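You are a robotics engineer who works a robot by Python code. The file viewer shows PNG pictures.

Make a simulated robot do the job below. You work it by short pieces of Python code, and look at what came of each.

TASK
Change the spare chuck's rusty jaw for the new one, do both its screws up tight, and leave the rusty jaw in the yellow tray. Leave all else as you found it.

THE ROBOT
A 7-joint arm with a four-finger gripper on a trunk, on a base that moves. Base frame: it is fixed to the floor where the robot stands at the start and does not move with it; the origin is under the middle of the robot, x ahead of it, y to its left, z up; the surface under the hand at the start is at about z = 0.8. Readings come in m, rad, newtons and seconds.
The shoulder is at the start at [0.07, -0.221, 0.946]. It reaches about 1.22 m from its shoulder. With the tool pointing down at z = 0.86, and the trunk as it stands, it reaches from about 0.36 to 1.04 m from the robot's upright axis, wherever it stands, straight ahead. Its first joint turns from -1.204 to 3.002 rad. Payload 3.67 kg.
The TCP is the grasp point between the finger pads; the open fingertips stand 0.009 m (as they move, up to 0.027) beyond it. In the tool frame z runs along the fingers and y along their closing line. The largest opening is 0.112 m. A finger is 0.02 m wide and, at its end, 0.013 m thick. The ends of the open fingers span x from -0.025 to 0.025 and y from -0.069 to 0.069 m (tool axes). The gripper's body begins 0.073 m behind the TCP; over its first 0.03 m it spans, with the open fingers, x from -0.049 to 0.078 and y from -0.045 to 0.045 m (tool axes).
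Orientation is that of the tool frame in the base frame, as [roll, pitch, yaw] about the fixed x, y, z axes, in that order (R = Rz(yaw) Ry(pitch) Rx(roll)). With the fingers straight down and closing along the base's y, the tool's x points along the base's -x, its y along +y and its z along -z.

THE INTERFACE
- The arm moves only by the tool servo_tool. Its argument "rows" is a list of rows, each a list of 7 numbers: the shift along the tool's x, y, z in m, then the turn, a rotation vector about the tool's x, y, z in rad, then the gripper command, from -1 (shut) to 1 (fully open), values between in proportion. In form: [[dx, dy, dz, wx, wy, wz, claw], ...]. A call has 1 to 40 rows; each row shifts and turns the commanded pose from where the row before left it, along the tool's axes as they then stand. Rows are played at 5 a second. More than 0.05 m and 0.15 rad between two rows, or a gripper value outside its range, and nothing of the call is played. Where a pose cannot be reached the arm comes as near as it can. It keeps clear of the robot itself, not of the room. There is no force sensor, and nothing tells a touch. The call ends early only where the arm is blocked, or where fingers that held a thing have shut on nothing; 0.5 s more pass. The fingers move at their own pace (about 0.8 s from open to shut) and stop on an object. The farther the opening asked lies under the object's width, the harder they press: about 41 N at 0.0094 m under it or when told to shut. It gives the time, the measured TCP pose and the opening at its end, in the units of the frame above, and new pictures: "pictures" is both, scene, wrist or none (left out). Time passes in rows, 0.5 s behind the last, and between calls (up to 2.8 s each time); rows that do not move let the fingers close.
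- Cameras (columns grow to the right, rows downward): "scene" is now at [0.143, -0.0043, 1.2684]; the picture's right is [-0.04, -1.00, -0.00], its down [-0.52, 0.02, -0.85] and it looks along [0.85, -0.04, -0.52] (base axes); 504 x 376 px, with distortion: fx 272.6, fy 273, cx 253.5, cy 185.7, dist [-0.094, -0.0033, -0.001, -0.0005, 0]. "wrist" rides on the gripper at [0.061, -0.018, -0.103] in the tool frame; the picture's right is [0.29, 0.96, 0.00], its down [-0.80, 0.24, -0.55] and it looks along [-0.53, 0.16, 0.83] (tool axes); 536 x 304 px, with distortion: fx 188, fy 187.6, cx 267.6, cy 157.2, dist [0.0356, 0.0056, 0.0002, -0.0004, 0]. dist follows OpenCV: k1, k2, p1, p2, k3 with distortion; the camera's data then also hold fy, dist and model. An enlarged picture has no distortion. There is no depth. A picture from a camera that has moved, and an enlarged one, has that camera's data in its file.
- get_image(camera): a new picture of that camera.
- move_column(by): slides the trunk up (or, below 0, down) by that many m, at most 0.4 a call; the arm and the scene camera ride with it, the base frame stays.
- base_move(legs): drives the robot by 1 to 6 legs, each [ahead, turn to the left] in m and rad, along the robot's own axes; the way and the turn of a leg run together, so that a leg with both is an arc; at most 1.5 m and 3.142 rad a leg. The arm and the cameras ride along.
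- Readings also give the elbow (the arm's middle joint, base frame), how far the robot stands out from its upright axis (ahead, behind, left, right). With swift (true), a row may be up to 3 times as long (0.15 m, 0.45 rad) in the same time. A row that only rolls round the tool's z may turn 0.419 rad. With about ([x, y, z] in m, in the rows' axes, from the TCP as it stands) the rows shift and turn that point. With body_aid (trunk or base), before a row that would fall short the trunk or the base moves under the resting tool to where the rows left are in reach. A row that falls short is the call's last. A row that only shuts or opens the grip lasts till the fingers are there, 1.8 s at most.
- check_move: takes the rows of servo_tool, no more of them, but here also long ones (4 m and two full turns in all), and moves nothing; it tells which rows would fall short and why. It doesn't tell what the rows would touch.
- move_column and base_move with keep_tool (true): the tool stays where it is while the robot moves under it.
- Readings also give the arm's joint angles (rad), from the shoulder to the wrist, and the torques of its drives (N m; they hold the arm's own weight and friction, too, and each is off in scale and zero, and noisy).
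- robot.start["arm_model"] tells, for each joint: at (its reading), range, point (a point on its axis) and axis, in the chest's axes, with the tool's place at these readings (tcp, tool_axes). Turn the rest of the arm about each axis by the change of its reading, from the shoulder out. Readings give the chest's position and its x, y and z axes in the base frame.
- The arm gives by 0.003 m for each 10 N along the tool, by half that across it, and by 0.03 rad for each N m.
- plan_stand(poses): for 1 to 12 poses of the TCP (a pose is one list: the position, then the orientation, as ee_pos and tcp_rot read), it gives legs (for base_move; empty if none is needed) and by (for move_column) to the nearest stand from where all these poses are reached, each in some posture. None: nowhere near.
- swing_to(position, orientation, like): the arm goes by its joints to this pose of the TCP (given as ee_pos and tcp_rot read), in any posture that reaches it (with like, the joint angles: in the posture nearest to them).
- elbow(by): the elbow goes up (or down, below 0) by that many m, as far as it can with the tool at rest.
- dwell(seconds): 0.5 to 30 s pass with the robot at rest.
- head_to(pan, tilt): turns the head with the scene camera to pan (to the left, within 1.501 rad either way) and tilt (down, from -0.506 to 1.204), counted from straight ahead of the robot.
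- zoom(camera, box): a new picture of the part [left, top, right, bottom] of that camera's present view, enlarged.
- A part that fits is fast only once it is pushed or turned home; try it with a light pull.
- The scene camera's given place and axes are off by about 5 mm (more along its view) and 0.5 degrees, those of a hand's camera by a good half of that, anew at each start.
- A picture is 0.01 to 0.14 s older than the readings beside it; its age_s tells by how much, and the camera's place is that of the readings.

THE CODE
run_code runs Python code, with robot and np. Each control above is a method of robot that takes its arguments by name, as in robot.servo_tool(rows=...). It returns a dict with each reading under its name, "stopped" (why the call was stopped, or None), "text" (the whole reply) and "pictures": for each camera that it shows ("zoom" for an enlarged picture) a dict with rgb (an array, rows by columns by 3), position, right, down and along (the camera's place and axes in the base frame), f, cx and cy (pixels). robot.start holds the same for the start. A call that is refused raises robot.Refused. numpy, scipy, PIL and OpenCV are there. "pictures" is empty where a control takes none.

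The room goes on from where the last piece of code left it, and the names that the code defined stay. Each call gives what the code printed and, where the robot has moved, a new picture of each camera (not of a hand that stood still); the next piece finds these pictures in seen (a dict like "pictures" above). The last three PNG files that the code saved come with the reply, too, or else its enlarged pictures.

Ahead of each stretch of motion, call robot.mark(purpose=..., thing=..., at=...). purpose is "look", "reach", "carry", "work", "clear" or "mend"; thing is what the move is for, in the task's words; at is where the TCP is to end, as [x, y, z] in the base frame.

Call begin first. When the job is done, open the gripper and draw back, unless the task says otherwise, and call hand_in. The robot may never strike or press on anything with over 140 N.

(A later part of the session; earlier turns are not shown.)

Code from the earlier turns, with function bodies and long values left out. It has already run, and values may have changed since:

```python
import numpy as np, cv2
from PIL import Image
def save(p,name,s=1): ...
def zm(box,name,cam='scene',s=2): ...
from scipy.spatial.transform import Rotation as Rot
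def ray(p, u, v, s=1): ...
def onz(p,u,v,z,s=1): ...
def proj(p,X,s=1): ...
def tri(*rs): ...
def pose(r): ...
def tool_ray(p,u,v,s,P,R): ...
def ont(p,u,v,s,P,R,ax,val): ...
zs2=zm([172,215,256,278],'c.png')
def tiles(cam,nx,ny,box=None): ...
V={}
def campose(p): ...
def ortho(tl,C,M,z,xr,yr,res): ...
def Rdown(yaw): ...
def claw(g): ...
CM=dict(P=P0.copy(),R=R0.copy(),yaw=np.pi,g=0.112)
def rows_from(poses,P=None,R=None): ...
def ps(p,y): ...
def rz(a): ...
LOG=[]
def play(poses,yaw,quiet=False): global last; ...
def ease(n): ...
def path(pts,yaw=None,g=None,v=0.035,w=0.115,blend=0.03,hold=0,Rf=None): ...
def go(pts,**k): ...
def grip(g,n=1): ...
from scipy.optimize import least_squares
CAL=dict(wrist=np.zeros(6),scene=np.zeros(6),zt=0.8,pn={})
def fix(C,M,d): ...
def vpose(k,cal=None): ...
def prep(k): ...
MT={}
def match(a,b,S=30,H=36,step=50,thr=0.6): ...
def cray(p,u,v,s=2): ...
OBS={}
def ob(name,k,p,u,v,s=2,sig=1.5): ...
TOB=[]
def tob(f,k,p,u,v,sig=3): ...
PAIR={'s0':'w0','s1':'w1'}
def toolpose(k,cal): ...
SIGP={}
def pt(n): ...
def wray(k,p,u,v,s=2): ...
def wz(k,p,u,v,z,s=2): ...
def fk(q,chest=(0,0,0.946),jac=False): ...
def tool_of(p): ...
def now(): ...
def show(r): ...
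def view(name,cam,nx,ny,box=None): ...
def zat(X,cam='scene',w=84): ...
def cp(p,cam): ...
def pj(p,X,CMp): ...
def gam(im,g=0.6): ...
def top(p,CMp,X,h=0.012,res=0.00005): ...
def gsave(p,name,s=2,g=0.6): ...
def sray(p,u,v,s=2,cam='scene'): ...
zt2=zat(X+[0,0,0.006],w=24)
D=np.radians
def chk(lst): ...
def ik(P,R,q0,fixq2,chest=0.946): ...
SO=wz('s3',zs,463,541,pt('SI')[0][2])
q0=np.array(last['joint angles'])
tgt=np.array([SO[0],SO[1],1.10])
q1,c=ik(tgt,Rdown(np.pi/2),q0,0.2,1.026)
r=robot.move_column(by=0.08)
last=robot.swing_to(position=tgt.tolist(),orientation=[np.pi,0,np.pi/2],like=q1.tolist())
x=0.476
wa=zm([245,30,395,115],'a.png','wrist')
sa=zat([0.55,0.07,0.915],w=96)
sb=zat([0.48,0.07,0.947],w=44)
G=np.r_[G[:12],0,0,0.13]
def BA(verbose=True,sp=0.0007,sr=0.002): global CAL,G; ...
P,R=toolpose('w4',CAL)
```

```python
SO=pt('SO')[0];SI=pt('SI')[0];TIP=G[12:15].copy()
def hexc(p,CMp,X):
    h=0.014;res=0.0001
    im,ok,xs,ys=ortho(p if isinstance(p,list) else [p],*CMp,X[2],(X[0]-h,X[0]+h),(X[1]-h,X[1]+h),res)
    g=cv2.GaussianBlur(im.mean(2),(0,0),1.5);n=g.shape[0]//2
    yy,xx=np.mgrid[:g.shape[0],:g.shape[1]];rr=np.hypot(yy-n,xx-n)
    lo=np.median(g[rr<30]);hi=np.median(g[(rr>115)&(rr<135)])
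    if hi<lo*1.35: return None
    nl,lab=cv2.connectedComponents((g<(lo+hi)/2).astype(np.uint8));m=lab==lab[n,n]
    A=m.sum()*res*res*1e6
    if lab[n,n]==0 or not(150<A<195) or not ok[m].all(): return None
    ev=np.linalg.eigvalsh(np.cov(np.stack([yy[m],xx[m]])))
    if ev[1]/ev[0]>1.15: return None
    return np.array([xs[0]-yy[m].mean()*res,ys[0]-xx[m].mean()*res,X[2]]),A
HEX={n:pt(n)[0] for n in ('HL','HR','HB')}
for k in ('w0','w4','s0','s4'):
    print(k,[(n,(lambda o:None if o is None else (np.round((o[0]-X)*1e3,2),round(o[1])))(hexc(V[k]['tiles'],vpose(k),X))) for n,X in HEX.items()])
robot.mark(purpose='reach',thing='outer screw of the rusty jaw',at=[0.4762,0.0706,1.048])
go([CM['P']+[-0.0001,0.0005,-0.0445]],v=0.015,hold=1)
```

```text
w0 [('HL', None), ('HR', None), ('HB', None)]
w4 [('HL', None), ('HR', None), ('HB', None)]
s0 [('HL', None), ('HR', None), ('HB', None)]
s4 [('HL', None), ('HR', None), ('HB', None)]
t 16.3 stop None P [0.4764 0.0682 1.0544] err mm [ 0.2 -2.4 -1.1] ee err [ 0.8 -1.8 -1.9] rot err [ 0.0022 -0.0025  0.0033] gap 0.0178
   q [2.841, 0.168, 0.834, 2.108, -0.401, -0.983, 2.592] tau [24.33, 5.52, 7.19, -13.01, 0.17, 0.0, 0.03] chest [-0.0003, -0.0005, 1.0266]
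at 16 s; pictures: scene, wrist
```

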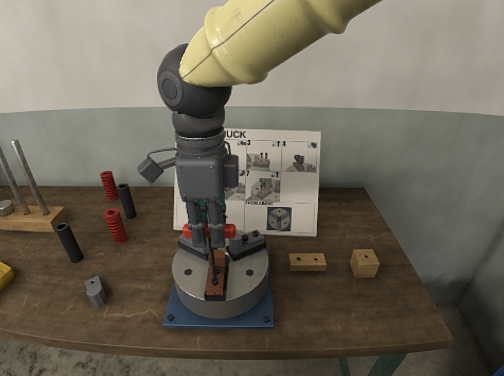

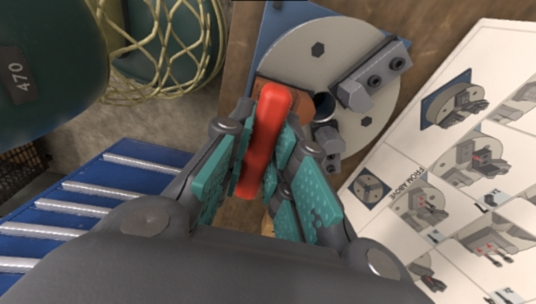

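```python
def hexc(p,CMp,X):
    h=0.014;res=0.0001
    im,ok,xs,ys=ortho(p if isinstance(p,list) else [p],*CMp,X[2],(X[0]-h,X[0]+h),(X[1]-h,X[1]+h),res)
    g=cv2.GaussianBlur(im.mean(2),(0,0),1.5);n=g.shape[0]//2
    yy,xx=np.mgrid[:g.shape[0],:g.shape[1]];rr=np.hypot(yy-n,xx-n)
    lo=np.median(g[rr<30]);hi=np.median(g[(rr>115)&(rr<135)])
    if hi<lo*1.35 or not ok[rr<110].all(): return None
    nl,lab=cv2.connectedComponents((g<(lo+hi)/2).astype(np.uint8));m=lab==lab[n,n]
    A=m.sum()*res*res*1e6
    if lab[n,n]==0 or not(AR[0]<A<AR[1]): return None
    ev=np.linalg.eigvalsh(np.cov(np.stack([yy[m],xx[m]])))
    if ev[1]/ev[0]>1.15: return None
    return np.array([xs[0]-yy[m].mean()*res,ys[0]-xx[m].mean()*res,X[2]]),A
AR=(50,400)
for k in ('w0','w4','s0','s4'):
    print(k,[(n,(lambda o:None if o is None else (np.round((o[0]-X)*1e3,2),round(o[1])))(hexc(V[k]['tiles'],vpose(k),X))) for n,X in HEX.items()])
def locw(extra=(),verbose=True):
    # tool pose in the map, from the reading and the chuck's hexagons seen by the wrist camera
    p0=robot.get_image(camera='wrist')['pictures']['wrist'];P,R=tool_of(p0);C,M=cp(p0,'wrist');obs=list(extra)
    for n,X in HEX.items():
        c=(X-C)@M
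        if c[2]<0.02: continue
        u,v=pj(p0,X,(C,M))[0]
        if not(8<u<528 and 8<v<230): continue
        z=robot.zoom(camera='wrist',box=[int(np.clip(u-44,0,447)),int(np.clip(v-25,0,253)),int(np.clip(u-44,0,447))+88,int(np.clip(v-25,0,253))+50])['pictures']['zoom']
        o=hexc(z,(C,M),X)
        if o: d=M.T@(o[0]-C);obs.append((n,X,d/np.linalg.norm(d)))
    def f(x):
        Q=Rot.from_rotvec(x[3:]).as_matrix();C2=P+Q@(C-P)+x[:3];M2=Q@M
        return np.concatenate([x[:3]/0.0007,x[3:]/0.0015]+[np.cross(X-C2,M2@d)/0.00012 for n,X,d in obs])
    s=least_squares(f,np.zeros(6),x_scale=1e-3);x=s.x
    if verbose: print('locw',[o[0] for o in obs],np.round(x*1e3,2),'cost',round(s.cost,1))
    return P+x[:3],Rot.from_rotvec(x[3:]).as_matrix()@R
def locs():
    # scene camera pose in the map
    z=zat([0.53,0.069,0.885],w=84);C,M=cp(z,'scene');obs=[]
    for n,X in HEX.items():
        o=hexc(z,(C,M),X)
        if o: obs.append(X+SB[n]-o[0])
    d=np.mean(obs,0) if obs else np.zeros(3)
    return C+d,M
SB={n:hexc(V['s4']['tiles'],vpose('s4'),X)[0]-X for n,X in HEX.items()}
def circ(X,r,n=48,a0=0): return np.array([X+[r*np.cos(a),r*np.sin(a),0] for a in a0+np.arange(n)*2*np.pi/n])
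def draw(p,CMp,curves,name,s=2,g=0.5,crop=None):
    im=np.array(Image.fromarray(gam(p['rgb'],g)).resize((int(p['rgb'].shape[1]*s),int(p['rgb'].shape[0]*s)),Image.LANCZOS))
    for pts,col in curves:
        for u,v in (pj(p,pts,CMp)+0.5)*s-0.5: cv2.circle(im,(int(round(u*16)),int(round(v*16))),24,col,-1,cv2.LINE_AA,4)
    if crop: h,w=im.shape[:2];im=im[h//2-crop[1]//2:h//2+crop[1]//2,w//2-crop[0]//2:w//2+crop[0]//2]
    if name: Image.fromarray(im).save(name)
    return im
def keylook(S,name='a.png'):
    P,R=locw();T=P+R@TIP;print('tip',T,'tip-socket mm',np.round((T-S)*1e3,2),'tilt',R[:2,2],'tip-cmd',np.round((T-CM['P'])*1e3,2))
    cs=locs();z=zat(S+[0,0,0.003],w=40)
    hx=np.array([P+R@(TIP+[0.003464*np.sin(a),0.003464*np.cos(a),0]) for a in np.arange(6)*np.pi/3])
    draw(z,cs,[(hx,(255,0,0)),(circ(S,0.0065,16),(0,255,0))],name,crop=(500,500));return T,z,cs
T,z,cs=keylook(SO)
```

```text
w0 [('HL', None), ('HR', None), ('HB', (array([-0.02,  0.02,  0.  ]), 227))]
w4 [('HL', (array([ 0.02, -0.03,  0.  ]), 213)), ('HR', None), ('HB', (array([-0.08,  0.01,  0.  ]), 220))]
s0 [('HL', (array([-0.07, -0.02,  0.  ]), 235)), ('HR', None), ('HB', None)]
s4 [('HL', (array([-0.02, -0.05,  0.  ]), 231)), ('HR', (array([-0.15,  0.08,  0.  ]), 228)), ('HB', None)]
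Traceback (most recent call last):
  File "code32", line 42, in <module>
    SB={n:hexc(V['s4']['tiles'],vpose('s4'),X)[0]-X for n,X in HEX.items()}
          ~~~~~~~~~~~~~~~~~~~~~~~~~~~~~~~~~~~~^^^
TypeError: 'NoneType' object is not subscriptable
at 16 s; pictures: none, as the robot has not moved
```

```python
AR=(200,245)
def locs(verbose=False):
    z=zat([0.53,0.069,0.885],w=84);C,M=cp(z,'scene');obs=[]
    for n in SB:
        o=hexc(z,(C,M),HEX[n])
        if o: obs.append(HEX[n]+SB[n]-o[0])
    d=np.mean(obs,0) if obs else np.zeros(3)
    if verbose or not obs: print('locs',len(obs),d*1e3)
    return C+d,M
SB={n:hexc(V['s4']['tiles'],vpose('s4'),HEX[n])[0]-HEX[n] for n in ('HL','HR')}
def circ(X,r,n=48,a0=0): return np.array([X+[r*np.cos(a),r*np.sin(a),0] for a in a0+np.arange(n)*2*np.pi/n])
def draw(p,CMp,curves,name,s=2,g=0.5,crop=None):
    im=np.array(Image.fromarray(gam(p['rgb'],g)).resize((int(p['rgb'].shape[1]*s),int(p['rgb'].shape[0]*s)),Image.LANCZOS))
    for pts,col in curves:
        for u,v in (pj(p,pts,CMp)+0.5)*s-0.5: cv2.circle(im,(int(round(u*16)),int(round(v*16))),24,col,-1,cv2.LINE_AA,4)
    if crop: h,w=im.shape[:2];im=im[h//2-crop[1]//2:h//2+crop[1]//2,w//2-crop[0]//2:w//2+crop[0]//2]
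    if name: Image.fromarray(im).save(name)
    return im
def keylook(S,name='a.png'):
    P,R=locw();T=P+R@TIP;print('tip',T,'tip-socket mm',np.round((T-S)*1e3,2),'tilt',R[:2,2],'tip-cmd',np.round((T-CM['P'])*1e3,2))
    cs=locs();z=zat(S+[0,0,0.003],w=40)
    hx=np.array([P+R@(TIP+[0.003464*np.sin(a),0.003464*np.cos(a),0]) for a in np.arange(6)*np.pi/3])
    draw(z,cs,[(hx,(255,0,0)),(circ(S,0.0065,16),(0,255,0))],name,s=3,crop=(560,560));return T,z,cs
T,z,cs=keylook(SO)
```

```text
locw ['HL', 'HB'] [-0.49  0.31 -0.42  0.17  0.58  1.45] cost 1.3
tip [0.4763 0.0683 0.9259] tip-socket mm [ 0.35 -0.65  1.43] tilt [0.0019 0.0024] tip-cmd [   0.09   -2.3  -129.63]
at 16 s; pictures: a.png
```

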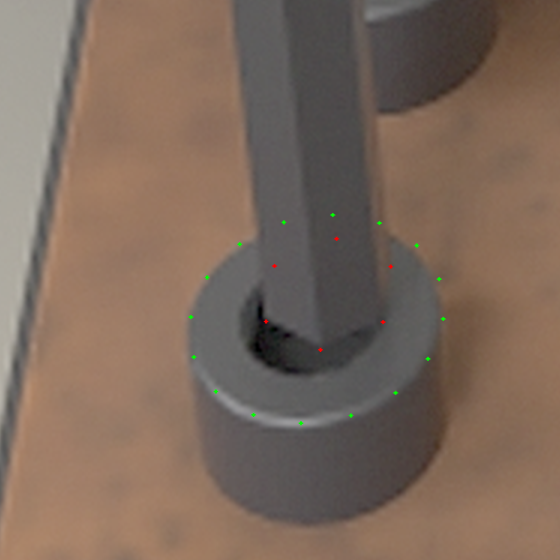

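```python
a=CM['P']+[-0.0004,0.0008,0]
robot.mark(purpose='work',thing='outer screw of the rusty jaw',at=(a-[0,0,0.0052]).tolist())
play([(a-[0,0,d],CM['R'],0) for d in (0,0.001,0.0023,0.0037,0.0052)],CM['yaw'])
T,z,cs=keylook(SO)
```

```text
t 17.5 stop None P [0.4758 0.0699 1.0516] err mm [ 0.1 -1.5  1.3] ee err [-0.1  0.7  0.1] rot err [ 0.0005 -0.0026  0.006 ] gap 0.0178
   q [2.838, 0.161, 0.833, 2.11, -0.401, -0.976, 2.594] tau [24.63, 6.21, 6.42, -14.38, 0.05, 0.18, 0.15] chest [-0.0003, -0.0004, 1.0266]
locw ['HL', 'HB'] [-0.37 -0.23 -1.36 -0.03  1.57 -0.05] cost 3.1
tip [0.4758 0.0692 0.9221] tip-socket mm [-0.17  0.23 -2.3 ] tilt [0.001  0.0005] tip-cmd [  -0.02   -2.22 -128.17]
at 18 s; pictures: scene, wrist, a.png
```

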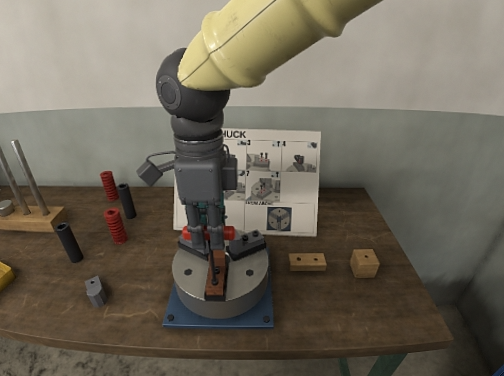

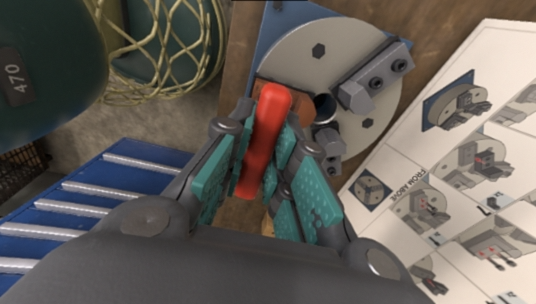

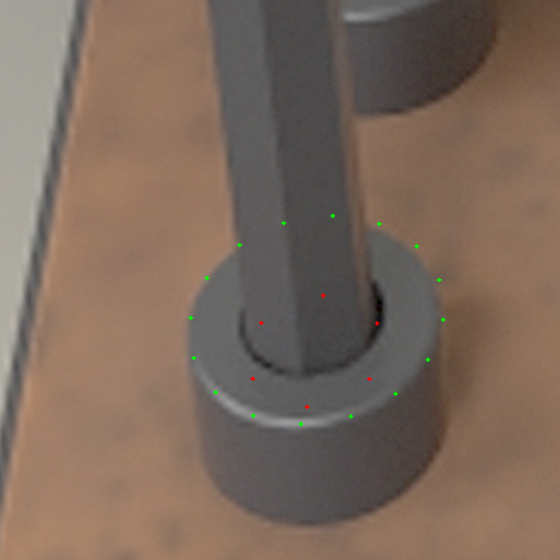

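```python
robot.mark(purpose='work',thing='outer screw of the rusty jaw',at=(CM['P']-[0,0,0.002]).tolist())
go([CM['P']-[0,0,0.002]],v=0.001)
for i in range(3):
    go([CM['P']],yaw=CM['yaw']+D(10),w=0.06)
T,z,cs=keylook(SO)
```

```text
t 18.6 stop None P [0.4761 0.0704 1.0468] err mm [ 0.3 -0.9 -1.5] ee err [-0.3 -1.   0.4] rot err [ 0.0053 -0.0071  0.0055] gap 0.0178
   q [2.841, 0.161, 0.831, 2.117, -0.403, -0.965, 2.594] tau [22.63, 5.37, 6.23, -11.85, 0.2, -0.07, 0.11] chest [-0.0005, -0.0011, 1.0266]
t 19.6 stop None P [0.4748 0.0715 1.0487] err mm [-1.   0.2  0.4] ee err [ 1.  -0.3  0.7] rot err [-0.0062 -0.0043 -0.0026] gap 0.0178
   q [2.805, 0.185, 0.869, 2.112, -0.457, -0.995, 2.482] tau [22.84, 5.76, 7.53, -12.2, 0.36, 0.2, 0.15] chest [-0.0004, -0.0007, 1.0266]
t 20.4 stop None P [0.4746 0.0705 1.0482] err mm [-1.2 -0.9 -0.1] ee err [ 0.6 -0.1 -0.3] rot err [ 0.0008 -0.002  -0.0016] gap 0.0178
   q [2.773, 0.213, 0.899, 2.114, -0.499, -1.012, 2.347] tau [25.3, 3.73, 7.67, -13.21, -0.09, 0.12, 0.22] chest [-0.0002, -0.0011, 1.0264]
t 21.4 stop None P [0.4751 0.0689 1.0491] err mm [-0.7 -2.5  0.8] ee err [ 0.8 -0.3 -0.2] rot err [-0.0009  0.0005 -0.0057] gap 0.0178
   q [2.735, 0.241, 0.937, 2.112, -0.548, -1.038, 2.224] tau [27.67, 2.98, 9.8, -13.98, 0.12, 0.08, 0.06] chest [-0.0003, -0.0012, 1.0268]
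locw ['HL', 'HB'] [ 0.47  0.5  -0.56  0.38  0.07  1.63] cost 2.0
tip [0.4759 0.069  0.9204] tip-socket mm [-0.04  0.04 -3.99] tilt [-0.0006 -0.0005] tip-cmd [   0.1    -2.41 -127.86]
at 21 s; pictures: scene, wrist, a.png
```

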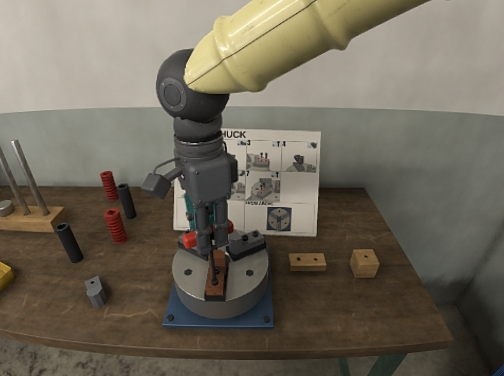

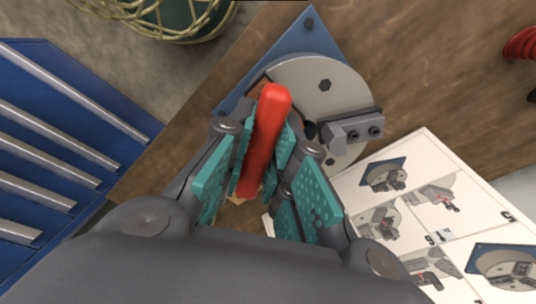

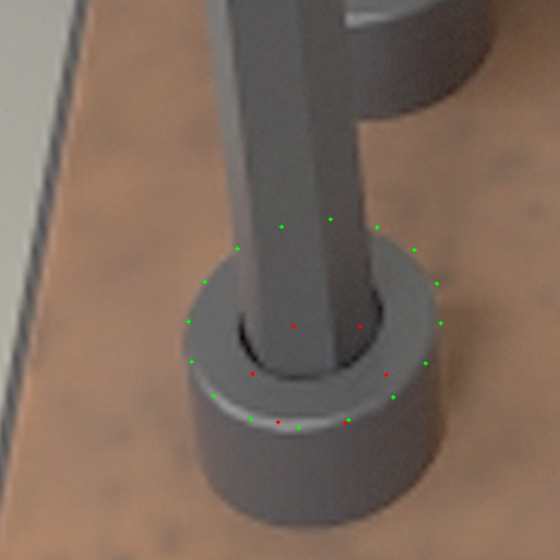

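```python
def roll_rows(a,w=0.2):
    n=int(max(1,np.ceil(abs(a)/w)));e=np.diff(np.r_[0,ease(n)])
    return [[0,0,0,0,0,float(-a*x),claw(CM['g'])] for x in e]
def roll(a,w=0.2,quiet=False):
    global last
    last=robot.servo_tool(rows=roll_rows(a,w))
    CM['yaw']+=a;CM['R']=CM['R']@Rot.from_rotvec([0,0,-a]).as_matrix()
    LOG.append((dict(CM),last))
    if last['stopped']: print(last['text'])
    if not quiet: show(last)
for a in (270,300,330,360): print(a,robot.check_move(rows=roll_rows(D(a)))['text'][:150])
a=330 if 'every row' in robot.check_move(rows=roll_rows(D(338)))['text'] else 270
roll(D(a));print(last['elbow'],np.degrees(CM['yaw']))
T,z,cs=keylook(SO)
```

```text
270 every row is in reach
300 every row is in reach
330 every row is in reach
360 would fall short: row 30, 31, 32 (row 30: joint 6, 7 at its end (1 is at the shoulder); short by 0.001 m and 0.105 rad; another posture of the arm rea
t 27.5 stop None P [0.4748 0.0702 1.0493] err mm [-0.9 -1.2  1. ] ee err [ 0.1 -0.2  1.4] rot err [ 0.0038 -0.0067  0.0007] gap 0.0178
   q [1.831, 0.407, 1.859, 2.115, -1.164, -1.765, -2.929] tau [38.14, -1.79, 14.46, -4.84, 0.46, 0.01, 0.28] chest [-0.0003, -0.0018, 1.0268]
[0.5437, -0.3974, 1.1614] 450.0
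locw ['HL', 'HB'] [ 0.49 -0.9   0.11 -0.73 -0.55  1.11] cost 2.0
tip [0.4764 0.0692 0.9213] tip-socket mm [ 0.49  0.24 -3.15] tilt [0.0072 0.0031] tip-cmd [   0.63   -2.21 -127.02]
at 28 s; pictures: scene, wrist, a.png
```

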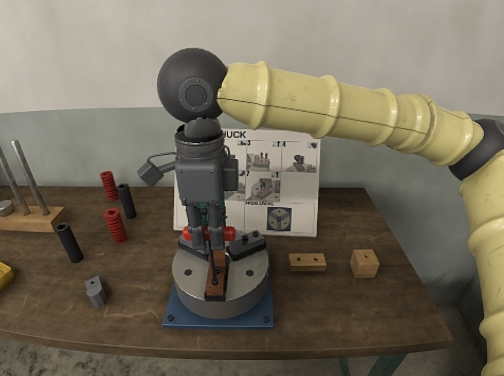

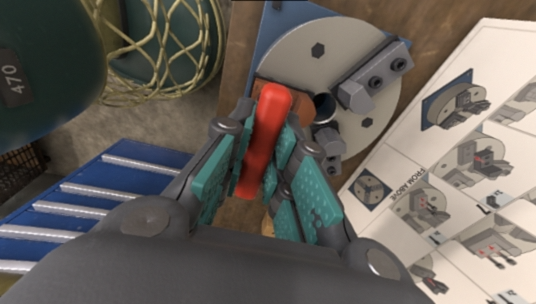

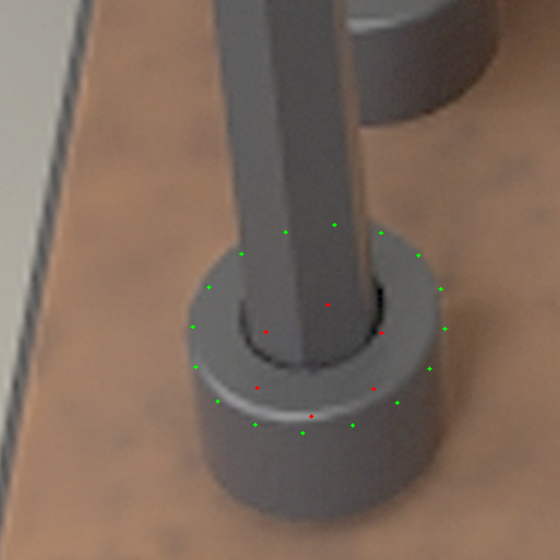

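```python
def run(rows,dP=(0,0,0),dyaw=0,quiet=False):
    global last
    last=robot.servo_tool(rows=rows)
    CM['P']=CM['P']+np.array(dP);CM['yaw']+=dyaw;CM['R']=CM['R']@Rot.from_rotvec([0,0,-dyaw]).as_matrix()
    LOG.append((dict(CM),last))
    if last['stopped']: print(last['text'])
    if not quiet: show(last)
    assert not last['stopped']
def lift_rows(h,a=0,n=3):
    e=np.diff(np.r_[0,ease(n)]);return [[0,0,float(-h*x),0,0,float(-a if i==0 else 0),claw(CM['g'])] for i,x in enumerate(e)]
robot.mark(purpose='work',thing='outer screw of the rusty jaw',at=(CM['P']+[0,0,0.009]).tolist())
rows=lift_rows(0.009,D(-3))+roll_rows(D(-360),0.33)
print(robot.check_move(rows=rows)['text'])
ZC0=CM['P'][2]
run(rows,(0,0,0.009),D(-363));print(last['elbow'])
T,z,cs=keylook(SO+[0,0,0.00125])
Image.fromarray(gam(top(z,cs,SO+[0,0,0.00125]))).save('b.png')
```

```text
every row is in reach
t 32.8 stop None P [0.4748 0.0702 1.058 ] err mm [-1.  -1.1  0.7] ee err [ 0.7 -0.2  0.8] rot err [ 0.0014 -0.0016 -0.0027] gap 0.0178
   q [2.868, 0.145, 0.812, 2.103, -0.358, -0.979, 2.609] tau [21.88, 5.71, 5.87, -14.12, -0.25, -0.1, 0.18] chest [-0.0003, -0.0013, 1.0268]
[0.235, -0.2674, 1.5208]
locw ['HL', 'HB'] [ 0.46 -0.5   0.1  -0.41 -0.47  0.63] cost 0.8
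tip [0.4756 0.0693 0.93  ] tip-socket mm [-0.29  0.41  4.34] tilt [0.002 0.001] tip-cmd [  -0.15   -2.04 -127.28]
at 33 s; pictures: scene, wrist, a.png, b.png
```

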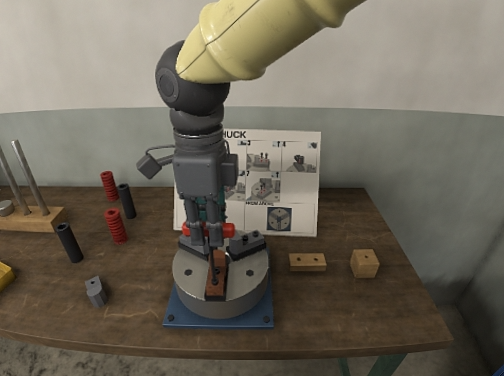

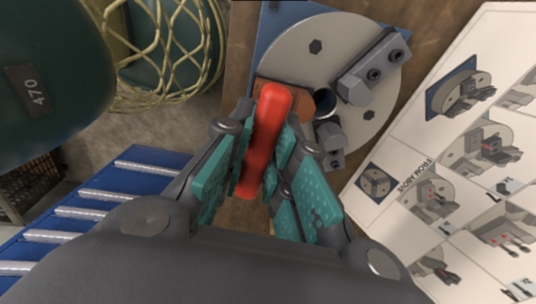

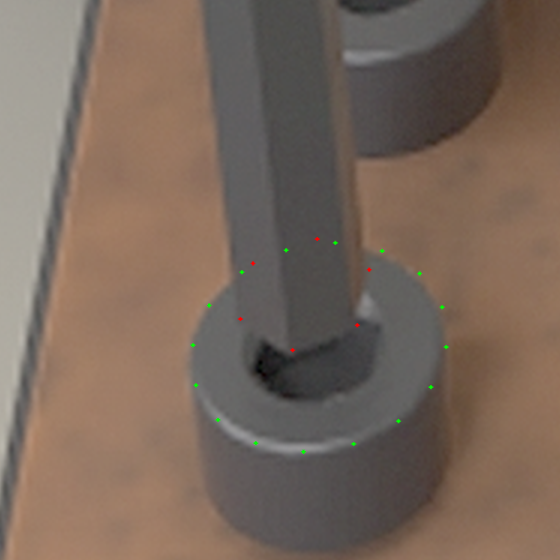

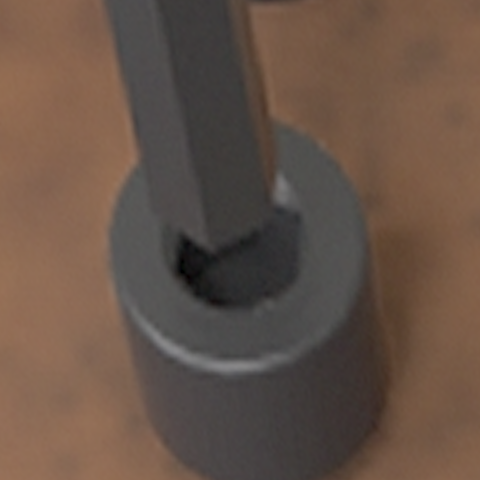

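```python
def patch(p,CMp,X,h=0.009,res=0.0001): return np.log(top(p,CMp,X,h,res)+5)
REF=patch(sb,vpose('s4'),SO)
yy,xx=np.mgrid[:REF.shape[0],:REF.shape[1]];rr=np.hypot(yy-90,xx-90);MK=(rr>45)&(rr<78)&(yy>110)&(abs(xx-92)<52)
def rise(S,z=None,cs=None):
    if z is None: cs=locs();z=zat(S+[0,0,0.003],w=40)
    best=[]
    for dz in np.arange(-0.001,0.0125,0.0001):
        a=patch(z,cs,S+[0,0,dz]).mean(2)[MK];best.append((np.corrcoef(a,REF.mean(2)[MK])[0,1],dz))
    c,dz=max(best);return round(dz*1e3,2),round(c,2)
print(rise(SO,z,cs),rise(SI,z,cs))
def down_rows(h,dxy=(0,0),n=4):
    e=np.diff(np.r_[0,ease(n)]);d=CM['R'].T@np.array([*dxy,0])
    return [[float(d[0]) if i==0 else 0,float(d[1]) if i==0 else 0,float(h*x),0,0,0,claw(CM['g'])] for i,x in enumerate(e)]
robot.mark(purpose='work',thing='outer screw of the rusty jaw',at=(CM['P']-[0,0,0.0075]).tolist())
run(down_rows(0.0075,(0.0002,-0.0002))+roll_rows(D(363),0.22),(0.0002,-0.0002,-0.0075),D(363))
T,z,cs=keylook(SO+[0,0,0.003]);print(rise(SO,z,cs))
```

```text
(np.float64(1.4), np.float64(0.94)) (np.float64(0.1), np.float64(0.62))
t 39.8 stop None P [0.4749 0.0696 1.0488] err mm [-1.  -1.5 -1. ] ee err [ 1.1 -0.4  2.1] rot err [ 0.0063 -0.007   0.    ] gap 0.0178
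   q [1.843, 0.41, 1.85, 2.115, -1.155, -1.754, -2.932] tau [38.45, -1.16, 13.83, -4.95, 0.31, -0.15, 0.08] chest [-0.0002, -0.0017, 1.0264]
locw ['HL', 'HB'] [ 0.2  -0.87  1.03 -0.79 -1.17  0.02] cost 2.6
tip [0.4763 0.069  0.9218] tip-socket mm [ 0.42  0.02 -5.67] tilt [0.0082 0.0055] tip-cmd [   0.36   -2.22 -128.04]
(np.float64(2.6), np.float64(0.93))
at 40 s; pictures: scene, wrist, a.png
```

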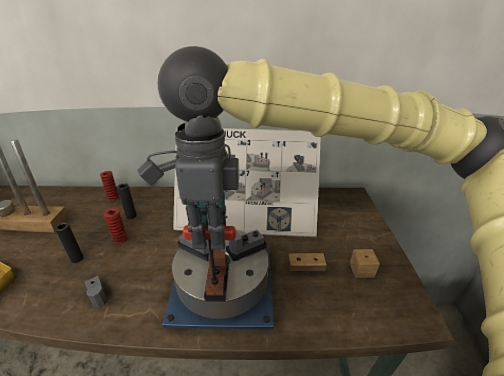

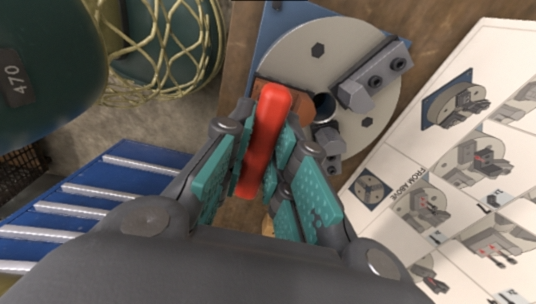

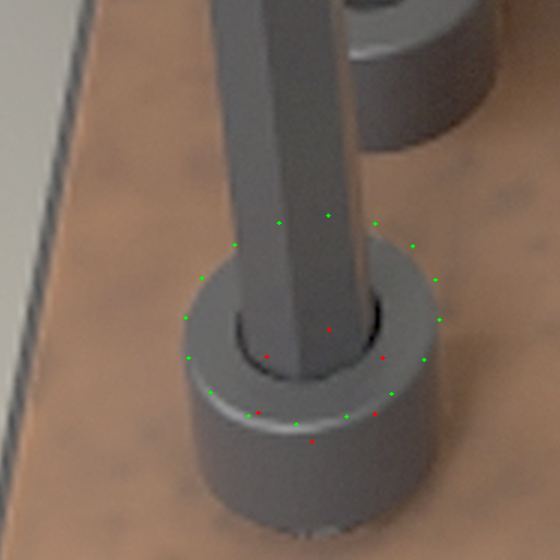

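```python
def cycle_out(S,name):
    robot.mark(purpose='work',thing=name,at=(CM['P']+[0,0,0.00125]).tolist())
    run(lift_rows(0.0085,D(-3))+roll_rows(D(-360),0.33),(0,0,0.0085),D(-363),quiet=True)
    cs=locs();z=zat(S+[0,0,0.004],w=40);print('rise with key out',rise(S,z,cs));Image.fromarray(gam(top(z,cs,S+[0,0,0.003]))).save('b.png')
    run(down_rows(0.00725)+roll_rows(D(363),0.22),(0,0,-0.00725),D(363))
    cs=locs();z=zat(S+[0,0,0.004],w=40);h=rise(S,z,cs);print('rise',h)
    keylook(S+[0,0,h[0]/1e3]);return h
cycle_out(SO,'outer screw of the rusty jaw')
```

```text
rise with key out (np.float64(2.6), np.float64(0.91))
t 52.1 stop None P [0.4765 0.0703 1.0531] err mm [ 0.5 -0.9  2.1] ee err [0.4 1.1 1.4] rot err [-0.0023 -0.0043  0.0054] gap 0.0178
   q [1.826, 0.398, 1.868, 2.108, -1.161, -1.78, -2.929] tau [38.24, -2.16, 15.04, -5.55, -0.05, -0.16, 0.09] chest [-0.0005, 0.0001, 1.0268]
rise (np.float64(3.6), np.float64(0.92))
locw ['HL', 'HB'] [-0.8  -0.55 -0.62 -0.43  1.07  0.21] cost 1.7
tip [0.4762 0.0688 0.9244] tip-socket mm [ 0.33 -0.1  -3.64] tilt [ 0.0032 -0.0028] tip-cmd [   0.27   -2.35 -126.66]
at 52 s; pictures: scene, wrist, b.png, a.png
```

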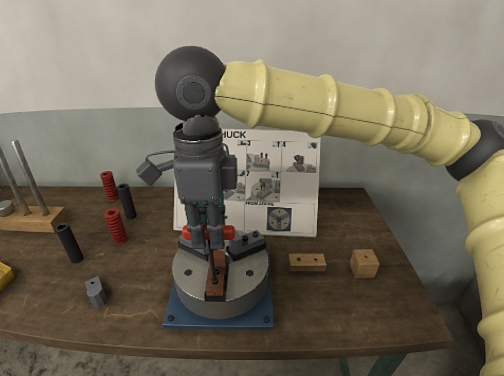

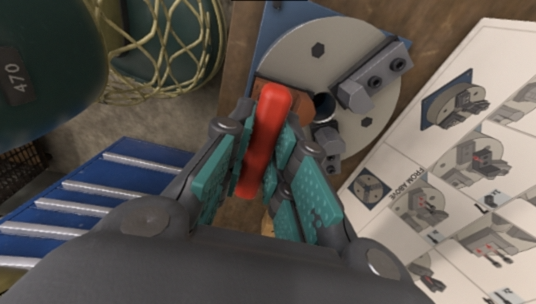

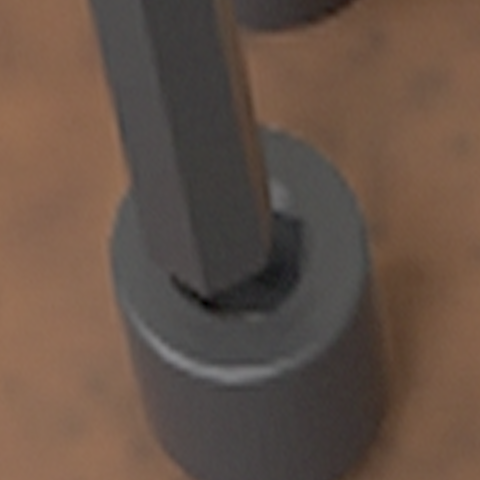

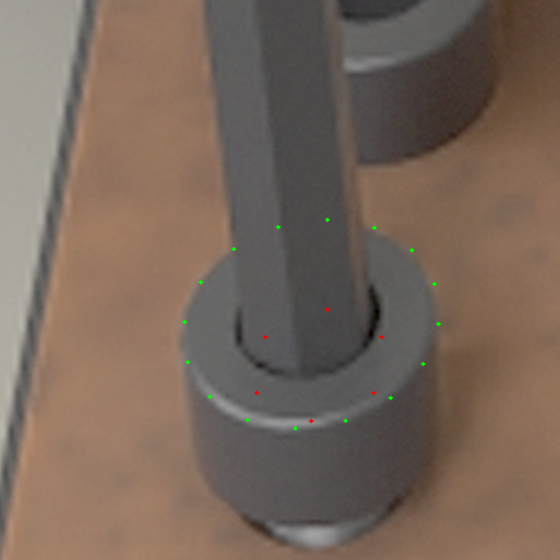

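```python
robot.mark(purpose='work',thing='outer screw of the rusty jaw',at=(CM['P']+[0,0,0.0085]).tolist())
run(lift_rows(0.0085,D(-3))+roll_rows(D(-360),0.33),(0,0,0.0085),D(-363))
for i in range(2): print(rise(SO))
T,z,cs=keylook(SO+[0,0,0.00375])
```

```text
t 57.1 stop None P [0.475  0.0704 1.0616] err mm [-1.  -0.8  2. ] ee err [0.6 1.2 2.2] rot err [ 0.0008 -0.001  -0.0035] gap 0.0178
   q [2.861, 0.155, 0.826, 2.101, -0.372, -0.99, 2.627] tau [22.87, 6.53, 5.23, -13.29, 0.13, -0.07, 0.22] chest [-0.0006, 0.0002, 1.0264]
(np.float64(3.7), np.float64(0.93))
(np.float64(3.7), np.float64(0.93))
locw ['HL', 'HB'] [-0.91 -0.07 -0.43 -0.15  0.9   1.36] cost 1.9
tip [0.4742 0.0699 0.933 ] tip-socket mm [-1.71  0.92  4.84] tilt [0.0001 0.0006] tip-cmd [  -1.76   -1.33 -126.53]
at 57 s; pictures: scene, wrist, a.png
```

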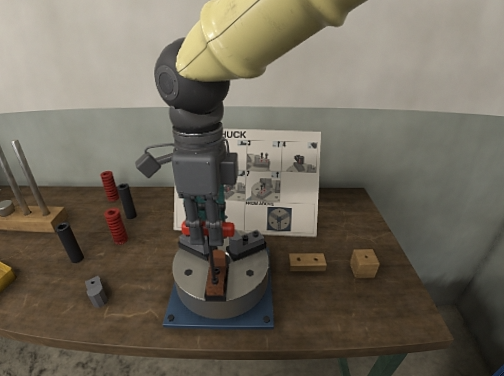

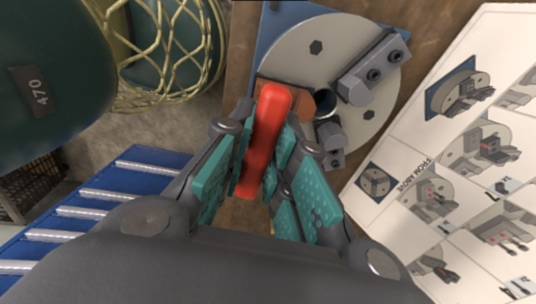

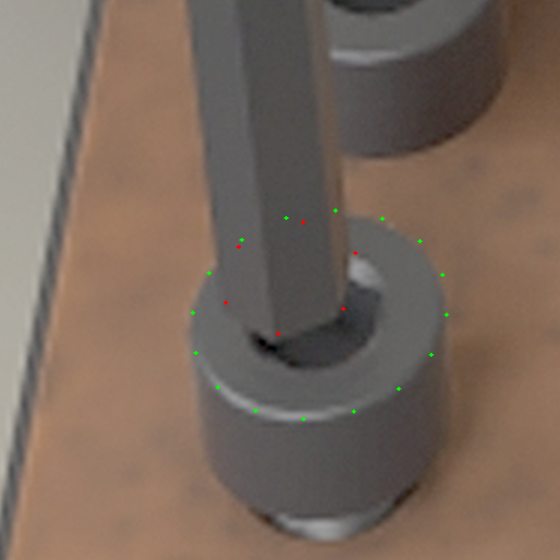

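```python
def enter_turn(S,h,T,a,name,depth=0.004,w=0.22):
    d=S+[0,0,h-depth]-T;print('move',d*1e3)
    robot.mark(purpose='work',thing=name,at=(CM['P']+d).tolist())
    run(down_rows(-d[2],d[:2],n=5)+roll_rows(a,w),d,a)
    cs=locs();z=zat(S+[0,0,0.004],w=40);h=rise(S,z,cs);print('rise',h)
    keylook(S+[0,0,h[0]/1e3],'b.png');return h[0]/1e3
h=enter_turn(SO,0.0037,T,D(363),'outer screw of the rusty jaw')
```

```text
move [ 1.7066 -0.9175 -8.8851]
t 64.3 stop None P [0.477  0.0688 1.0539] err mm [-0.7 -1.5  3.2] ee err [-1.4  1.1  3.4] rot err [ 0.0015 -0.0002  0.0022] gap 0.0178
   q [1.834, 0.403, 1.864, 2.105, -1.154, -1.773, -2.934] tau [36.61, -1.08, 13.79, -4.18, -0.3, 0.05, 0.04] chest [0.0, -0.0004, 1.0255]
rise (np.float64(5.0), np.float64(0.91))
locw ['HL', 'HB'] [-0.62  0.02 -0.4  -0.06  0.65  1.22] cost 1.2
tip [0.4764 0.0685 0.9254] tip-socket mm [ 0.52 -0.47 -4.04] tilt [-0.0005  0.0014] tip-cmd [  -1.24   -1.8  -125.27]
at 64 s; pictures: scene, wrist, b.png
```

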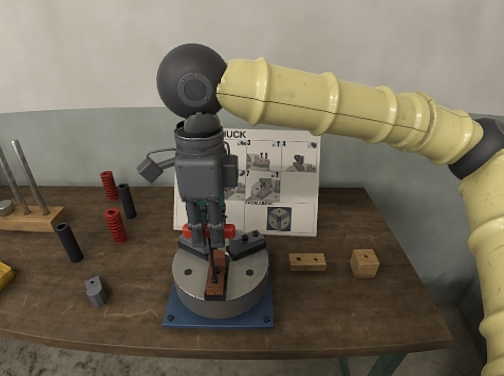

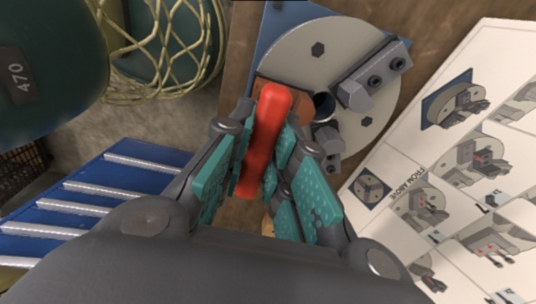

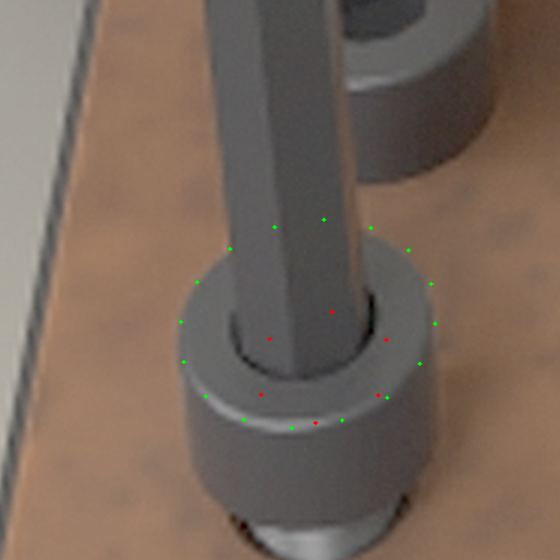

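```python
def back(S,name,a=-360,play=-3,h=0.0075):
    robot.mark(purpose='work',thing=name,at=(CM['P']+[0,0,h]).tolist())
    run(lift_rows(h,D(play))+roll_rows(D(a),0.33),(0,0,h),D(a+play))
    hh=rise(S);print('rise',hh)
    T,z,cs=keylook(S+[0,0,hh[0]/1e3]);return hh[0]/1e3,T
NO='outer screw of the rusty jaw'
h,T=back(SO,NO)
if abs(h-0.005)<0.0004 and np.linalg.norm((T-SO)[:2])<0.003 and T[2]-SO[2]-h>0.001:
    h=enter_turn(SO,h,T,D(363),NO,depth=0.0035)
```

```text
t 69.4 stop None P [0.4776 0.0697 1.0584] err mm [-0.1 -0.5  0.3] ee err [ 0.9 -0.5 -0.6] rot err [-0.0006  0.0002  0.0031] gap 0.0181
   q [2.862, 0.148, 0.813, 2.1, -0.365, -0.984, 2.609] tau [24.77, 7.07, 5.0, -13.62, -0.19, 0.1, 0.1] chest [0.0005, -0.0002, 1.0258]
rise (np.float64(4.8), np.float64(0.93))
locw ['HL', 'HB'] [-0.49 -0.94 -0.23 -0.78  0.52  0.1 ] cost 1.5
tip [0.4771 0.0681 0.9301] tip-socket mm [ 1.2  -0.87  0.85] tilt [-0.0007 -0.0014] tip-cmd [  -0.57   -2.2  -128.08]
at 69 s; pictures: scene, wrist, a.png
```

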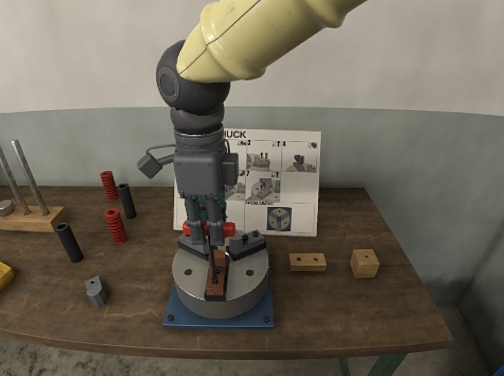

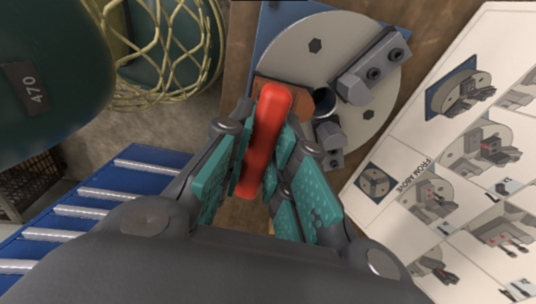

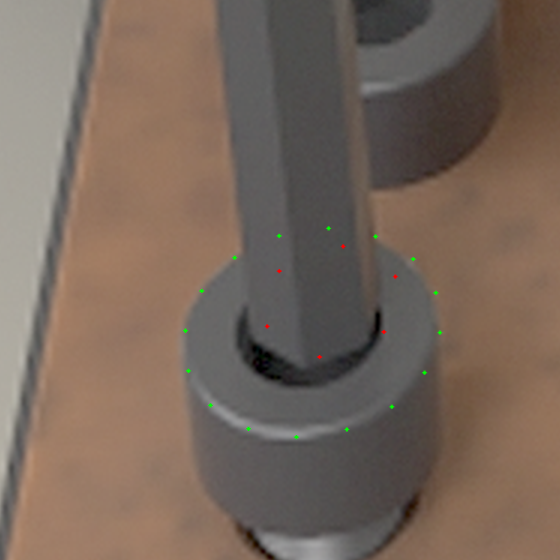

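```python
h=enter_turn(SO,h,T,D(363),NO,depth=0.0028)
```

```text
move [-1.1967  0.8684 -3.6544]
t 76.5 stop None P [0.4764 0.0703 1.0538] err mm [-0.1 -0.8 -0.7] ee err [-0.2  0.2 -1. ] rot err [-0.0052  0.0004  0.0043] gap 0.0178
   q [1.838, 0.398, 1.862, 2.103, -1.15, -1.777, -2.932] tau [41.55, -1.94, 17.68, -6.59, 0.13, 0.38, 0.21] chest [0.0009, -0.0005, 1.0255]
rise (np.float64(4.7), np.float64(0.83))
locw ['HL', 'HB'] [-0.45 -0.34 -0.04 -0.28  0.35 -0.35] cost 0.4
tip [0.476  0.0688 0.9257] tip-socket mm [ 0.12 -0.17 -3.48] tilt [-0.0008 -0.0055] tip-cmd [  -0.44   -2.37 -128.86]
at 76 s; pictures: scene, wrist, b.png
```

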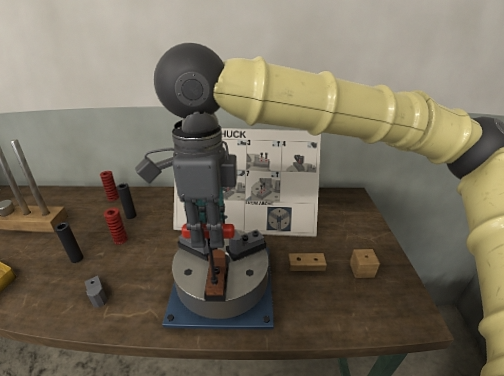

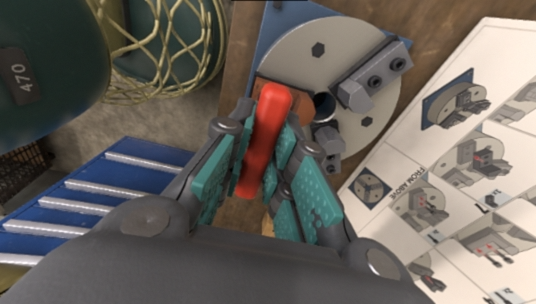

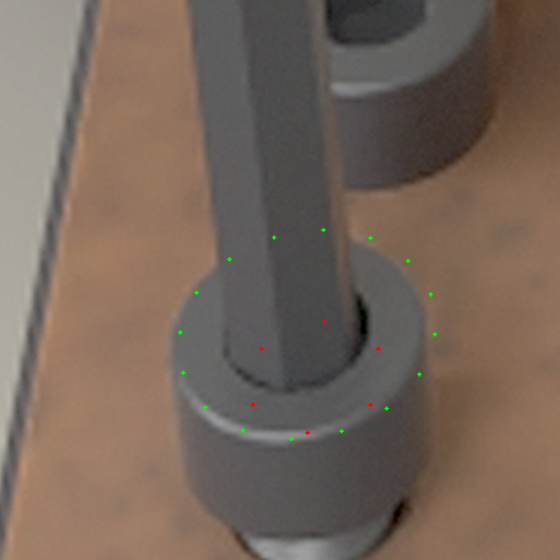

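```python
NI='inner screw of the rusty jaw'
p0=CM['P'].copy()
robot.mark(purpose='reach',thing=NI,at=(p0+[0.0259,0,0.005]).tolist())
a=lift_rows(0.009,D(-3))
CM['P']=p0+[0,0,0.009];CM['yaw']+=D(-3);CM['R']=Rdown(CM['yaw'])
ps_,yw=path([p0+[0.013,0,0.011],p0+[0.0259,0,0.010],p0+[0.0259,0,0.005]],yaw=np.pi/2,w=0.118,blend=0.006)
rows=a+rows_from(ps_);print(len(rows))
# pure rolls are quicker: wind back first, finishing the last part together with the shift
CM['P']=p0;CM['yaw']-=D(-3);CM['R']=Rdown(CM['yaw'])
rows=a+roll_rows(D(-327),0.33)
sv=dict(CM);CM['P']=p0+[0,0,0.009];CM['yaw']=D(120);CM['R']=Rdown(CM['yaw'])
ps_,yw=path([p0+[0.0259,0,0.010],p0+[0.0259,0,0.005]],yaw=np.pi/2,w=0.1,blend=0.006)
rows+=rows_from(ps_);CM.update(sv)
run(rows,(0.0259,0,0.005),D(-360))
print(rise(SO))
T,z,cs=keylook(SI)
```

```text
56
t 82.2 stop None P [0.5036 0.0688 1.0587] err mm [ 1.2 -2.3 -0.8] ee err [ 1.3 -0.1  0.8] rot err [ 0.0013  0.0007 -0.0008] gap 0.0178
   q [2.833, 0.141, 0.794, 2.053, -0.379, -0.998, 2.538] tau [26.04, 7.07, 5.09, -13.25, -0.01, -0.04, 0.26] chest [0.0006, -0.0001, 1.0256]
(np.float64(4.7), np.float64(0.84))
locw ['HL', 'HB'] [-0.95 -0.07  0.35 -0.14  0.39  0.49] cost 1.3
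tip [0.5026 0.0684 0.9309] tip-socket mm [ 0.88 -0.67  6.45] tilt [-0.0011  0.0012] tip-cmd [   0.27   -2.76 -128.57]
at 82 s; pictures: scene, wrist, a.png
```

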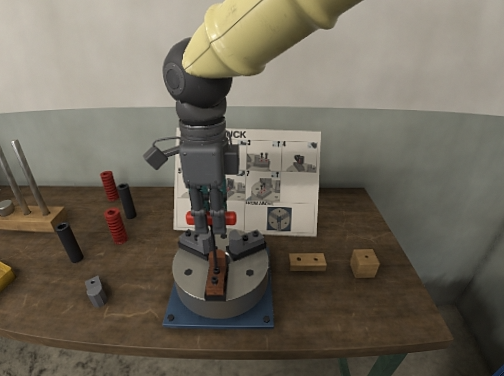

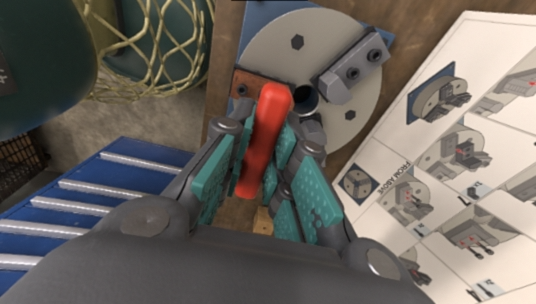

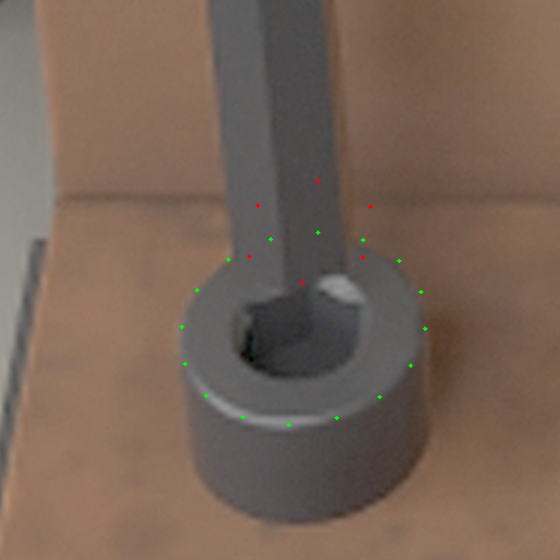

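```python
TIP[0]=0.0003
T=T+[-0.00025,0.0008,-0.0008]
d=SI+[0,0,-0.0036]-T;print(d)
robot.mark(purpose='work',thing=NI,at=(CM['P']+d).tolist())
run(down_rows(-d[2],d[:2],n=6),d,0)
T,z,cs=keylook(SI)
```

```text
[-0.0006 -0.0001 -0.0093]
t 83.7 stop None P [0.5023 0.0703 1.0497] err mm [ 0.5 -0.7 -0.5] ee err [ 1.   0.5 -0.8] rot err [-0.005  -0.0008 -0.0004] gap 0.0178
   q [2.829, 0.131, 0.791, 2.061, -0.38, -0.981, 2.539] tau [25.52, 6.49, 7.17, -13.63, 0.18, 0.17, -0.06] chest [0.0008, -0.0004, 1.0256]
locw ['HL', 'HB'] [-0.15 -0.33  0.16 -0.28 -0.04  0.29] cost 0.2
tip [0.5024 0.0696 0.9218] tip-socket mm [ 0.6   0.51 -2.73] tilt [ 0.0008 -0.0053] tip-cmd [   0.62   -1.45 -128.5 ]
at 84 s; pictures: scene, wrist, a.png
```

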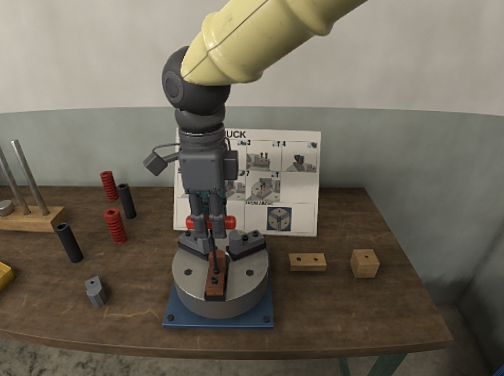

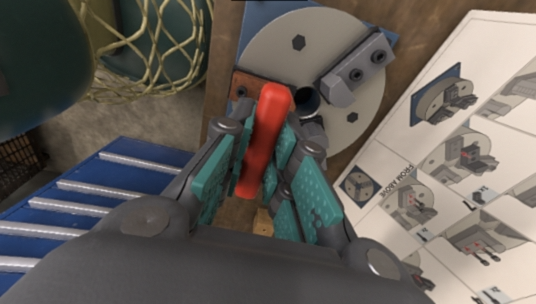

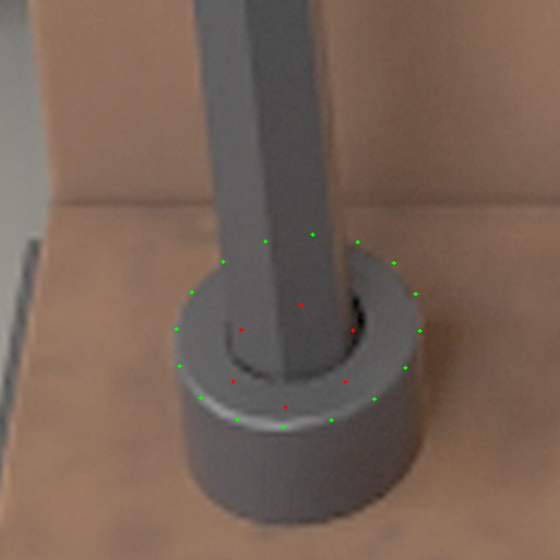

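```python
d=np.array([-0.0003,-0.0005,-0.0007])
robot.mark(purpose='work',thing=NI,at=(CM['P']+d).tolist())
run(down_rows(-d[2],d[:2],n=1)+roll_rows(D(6),0.06),d,D(6))
roll(D(4),0.07)
print(robot.check_move(rows=roll_rows(D(353),0.22))['text'][:100])
roll(D(350),0.22)
print(rise(SI));T,z,cs=keylook(SI+[0,0,0.00125])
```

```text
t 84.8 stop None P [0.4997 0.0707 1.0498] err mm [-1.7  0.2  0.2] ee err [ 0.1 -0.1  0. ] rot err [-0.0039 -0.0098  0.0025] gap 0.0178
   q [2.81, 0.154, 0.817, 2.068, -0.428, -0.986, 2.477] tau [26.44, 5.55, 6.98, -13.49, 0.53, -0.47, 0.06] chest [-0.0005, -0.0003, 1.0263]
t 85.2 stop None P [0.5011 0.0686 1.0496] err mm [-0.3 -1.9  0.1] ee err [ 0.1 -0.6  0. ] rot err [-0.     -0.012  -0.0004] gap 0.0178
   q [2.8, 0.166, 0.827, 2.07, -0.443, -0.99, 2.428] tau [25.7, 5.11, 7.26, -11.84, 0.49, -0.38, 0.15] chest [-0.0003, -0.0005, 1.0263]
every row is in reach
t 91.3 stop None P [0.5023 0.0686 1.0501] err mm [ 0.9 -1.9  0.6] ee err [ 0.1 -1.5  0.7] rot err [ 0.0069 -0.0077  0.0039] gap 0.0178
   q [1.805, 0.407, 1.868, 2.07, -1.194, -1.792, -2.976] tau [39.55, -1.09, 16.8, -4.39, 0.78, -0.72, 0.22] chest [-0.0005, -0.0005, 1.0264]
(np.float64(1.3), np.float64(0.93))
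locw ['HL', 'HB'] [-0.86 -0.49 -0.01 -0.37  0.66 -1.01] cost 1.5
tip [0.5025 0.0692 0.922 ] tip-socket mm [ 0.77  0.19 -3.74] tilt [0.0071 0.0066] tip-cmd [   1.09   -1.27 -127.56]
at 91 s; pictures: scene, wrist, a.png
```

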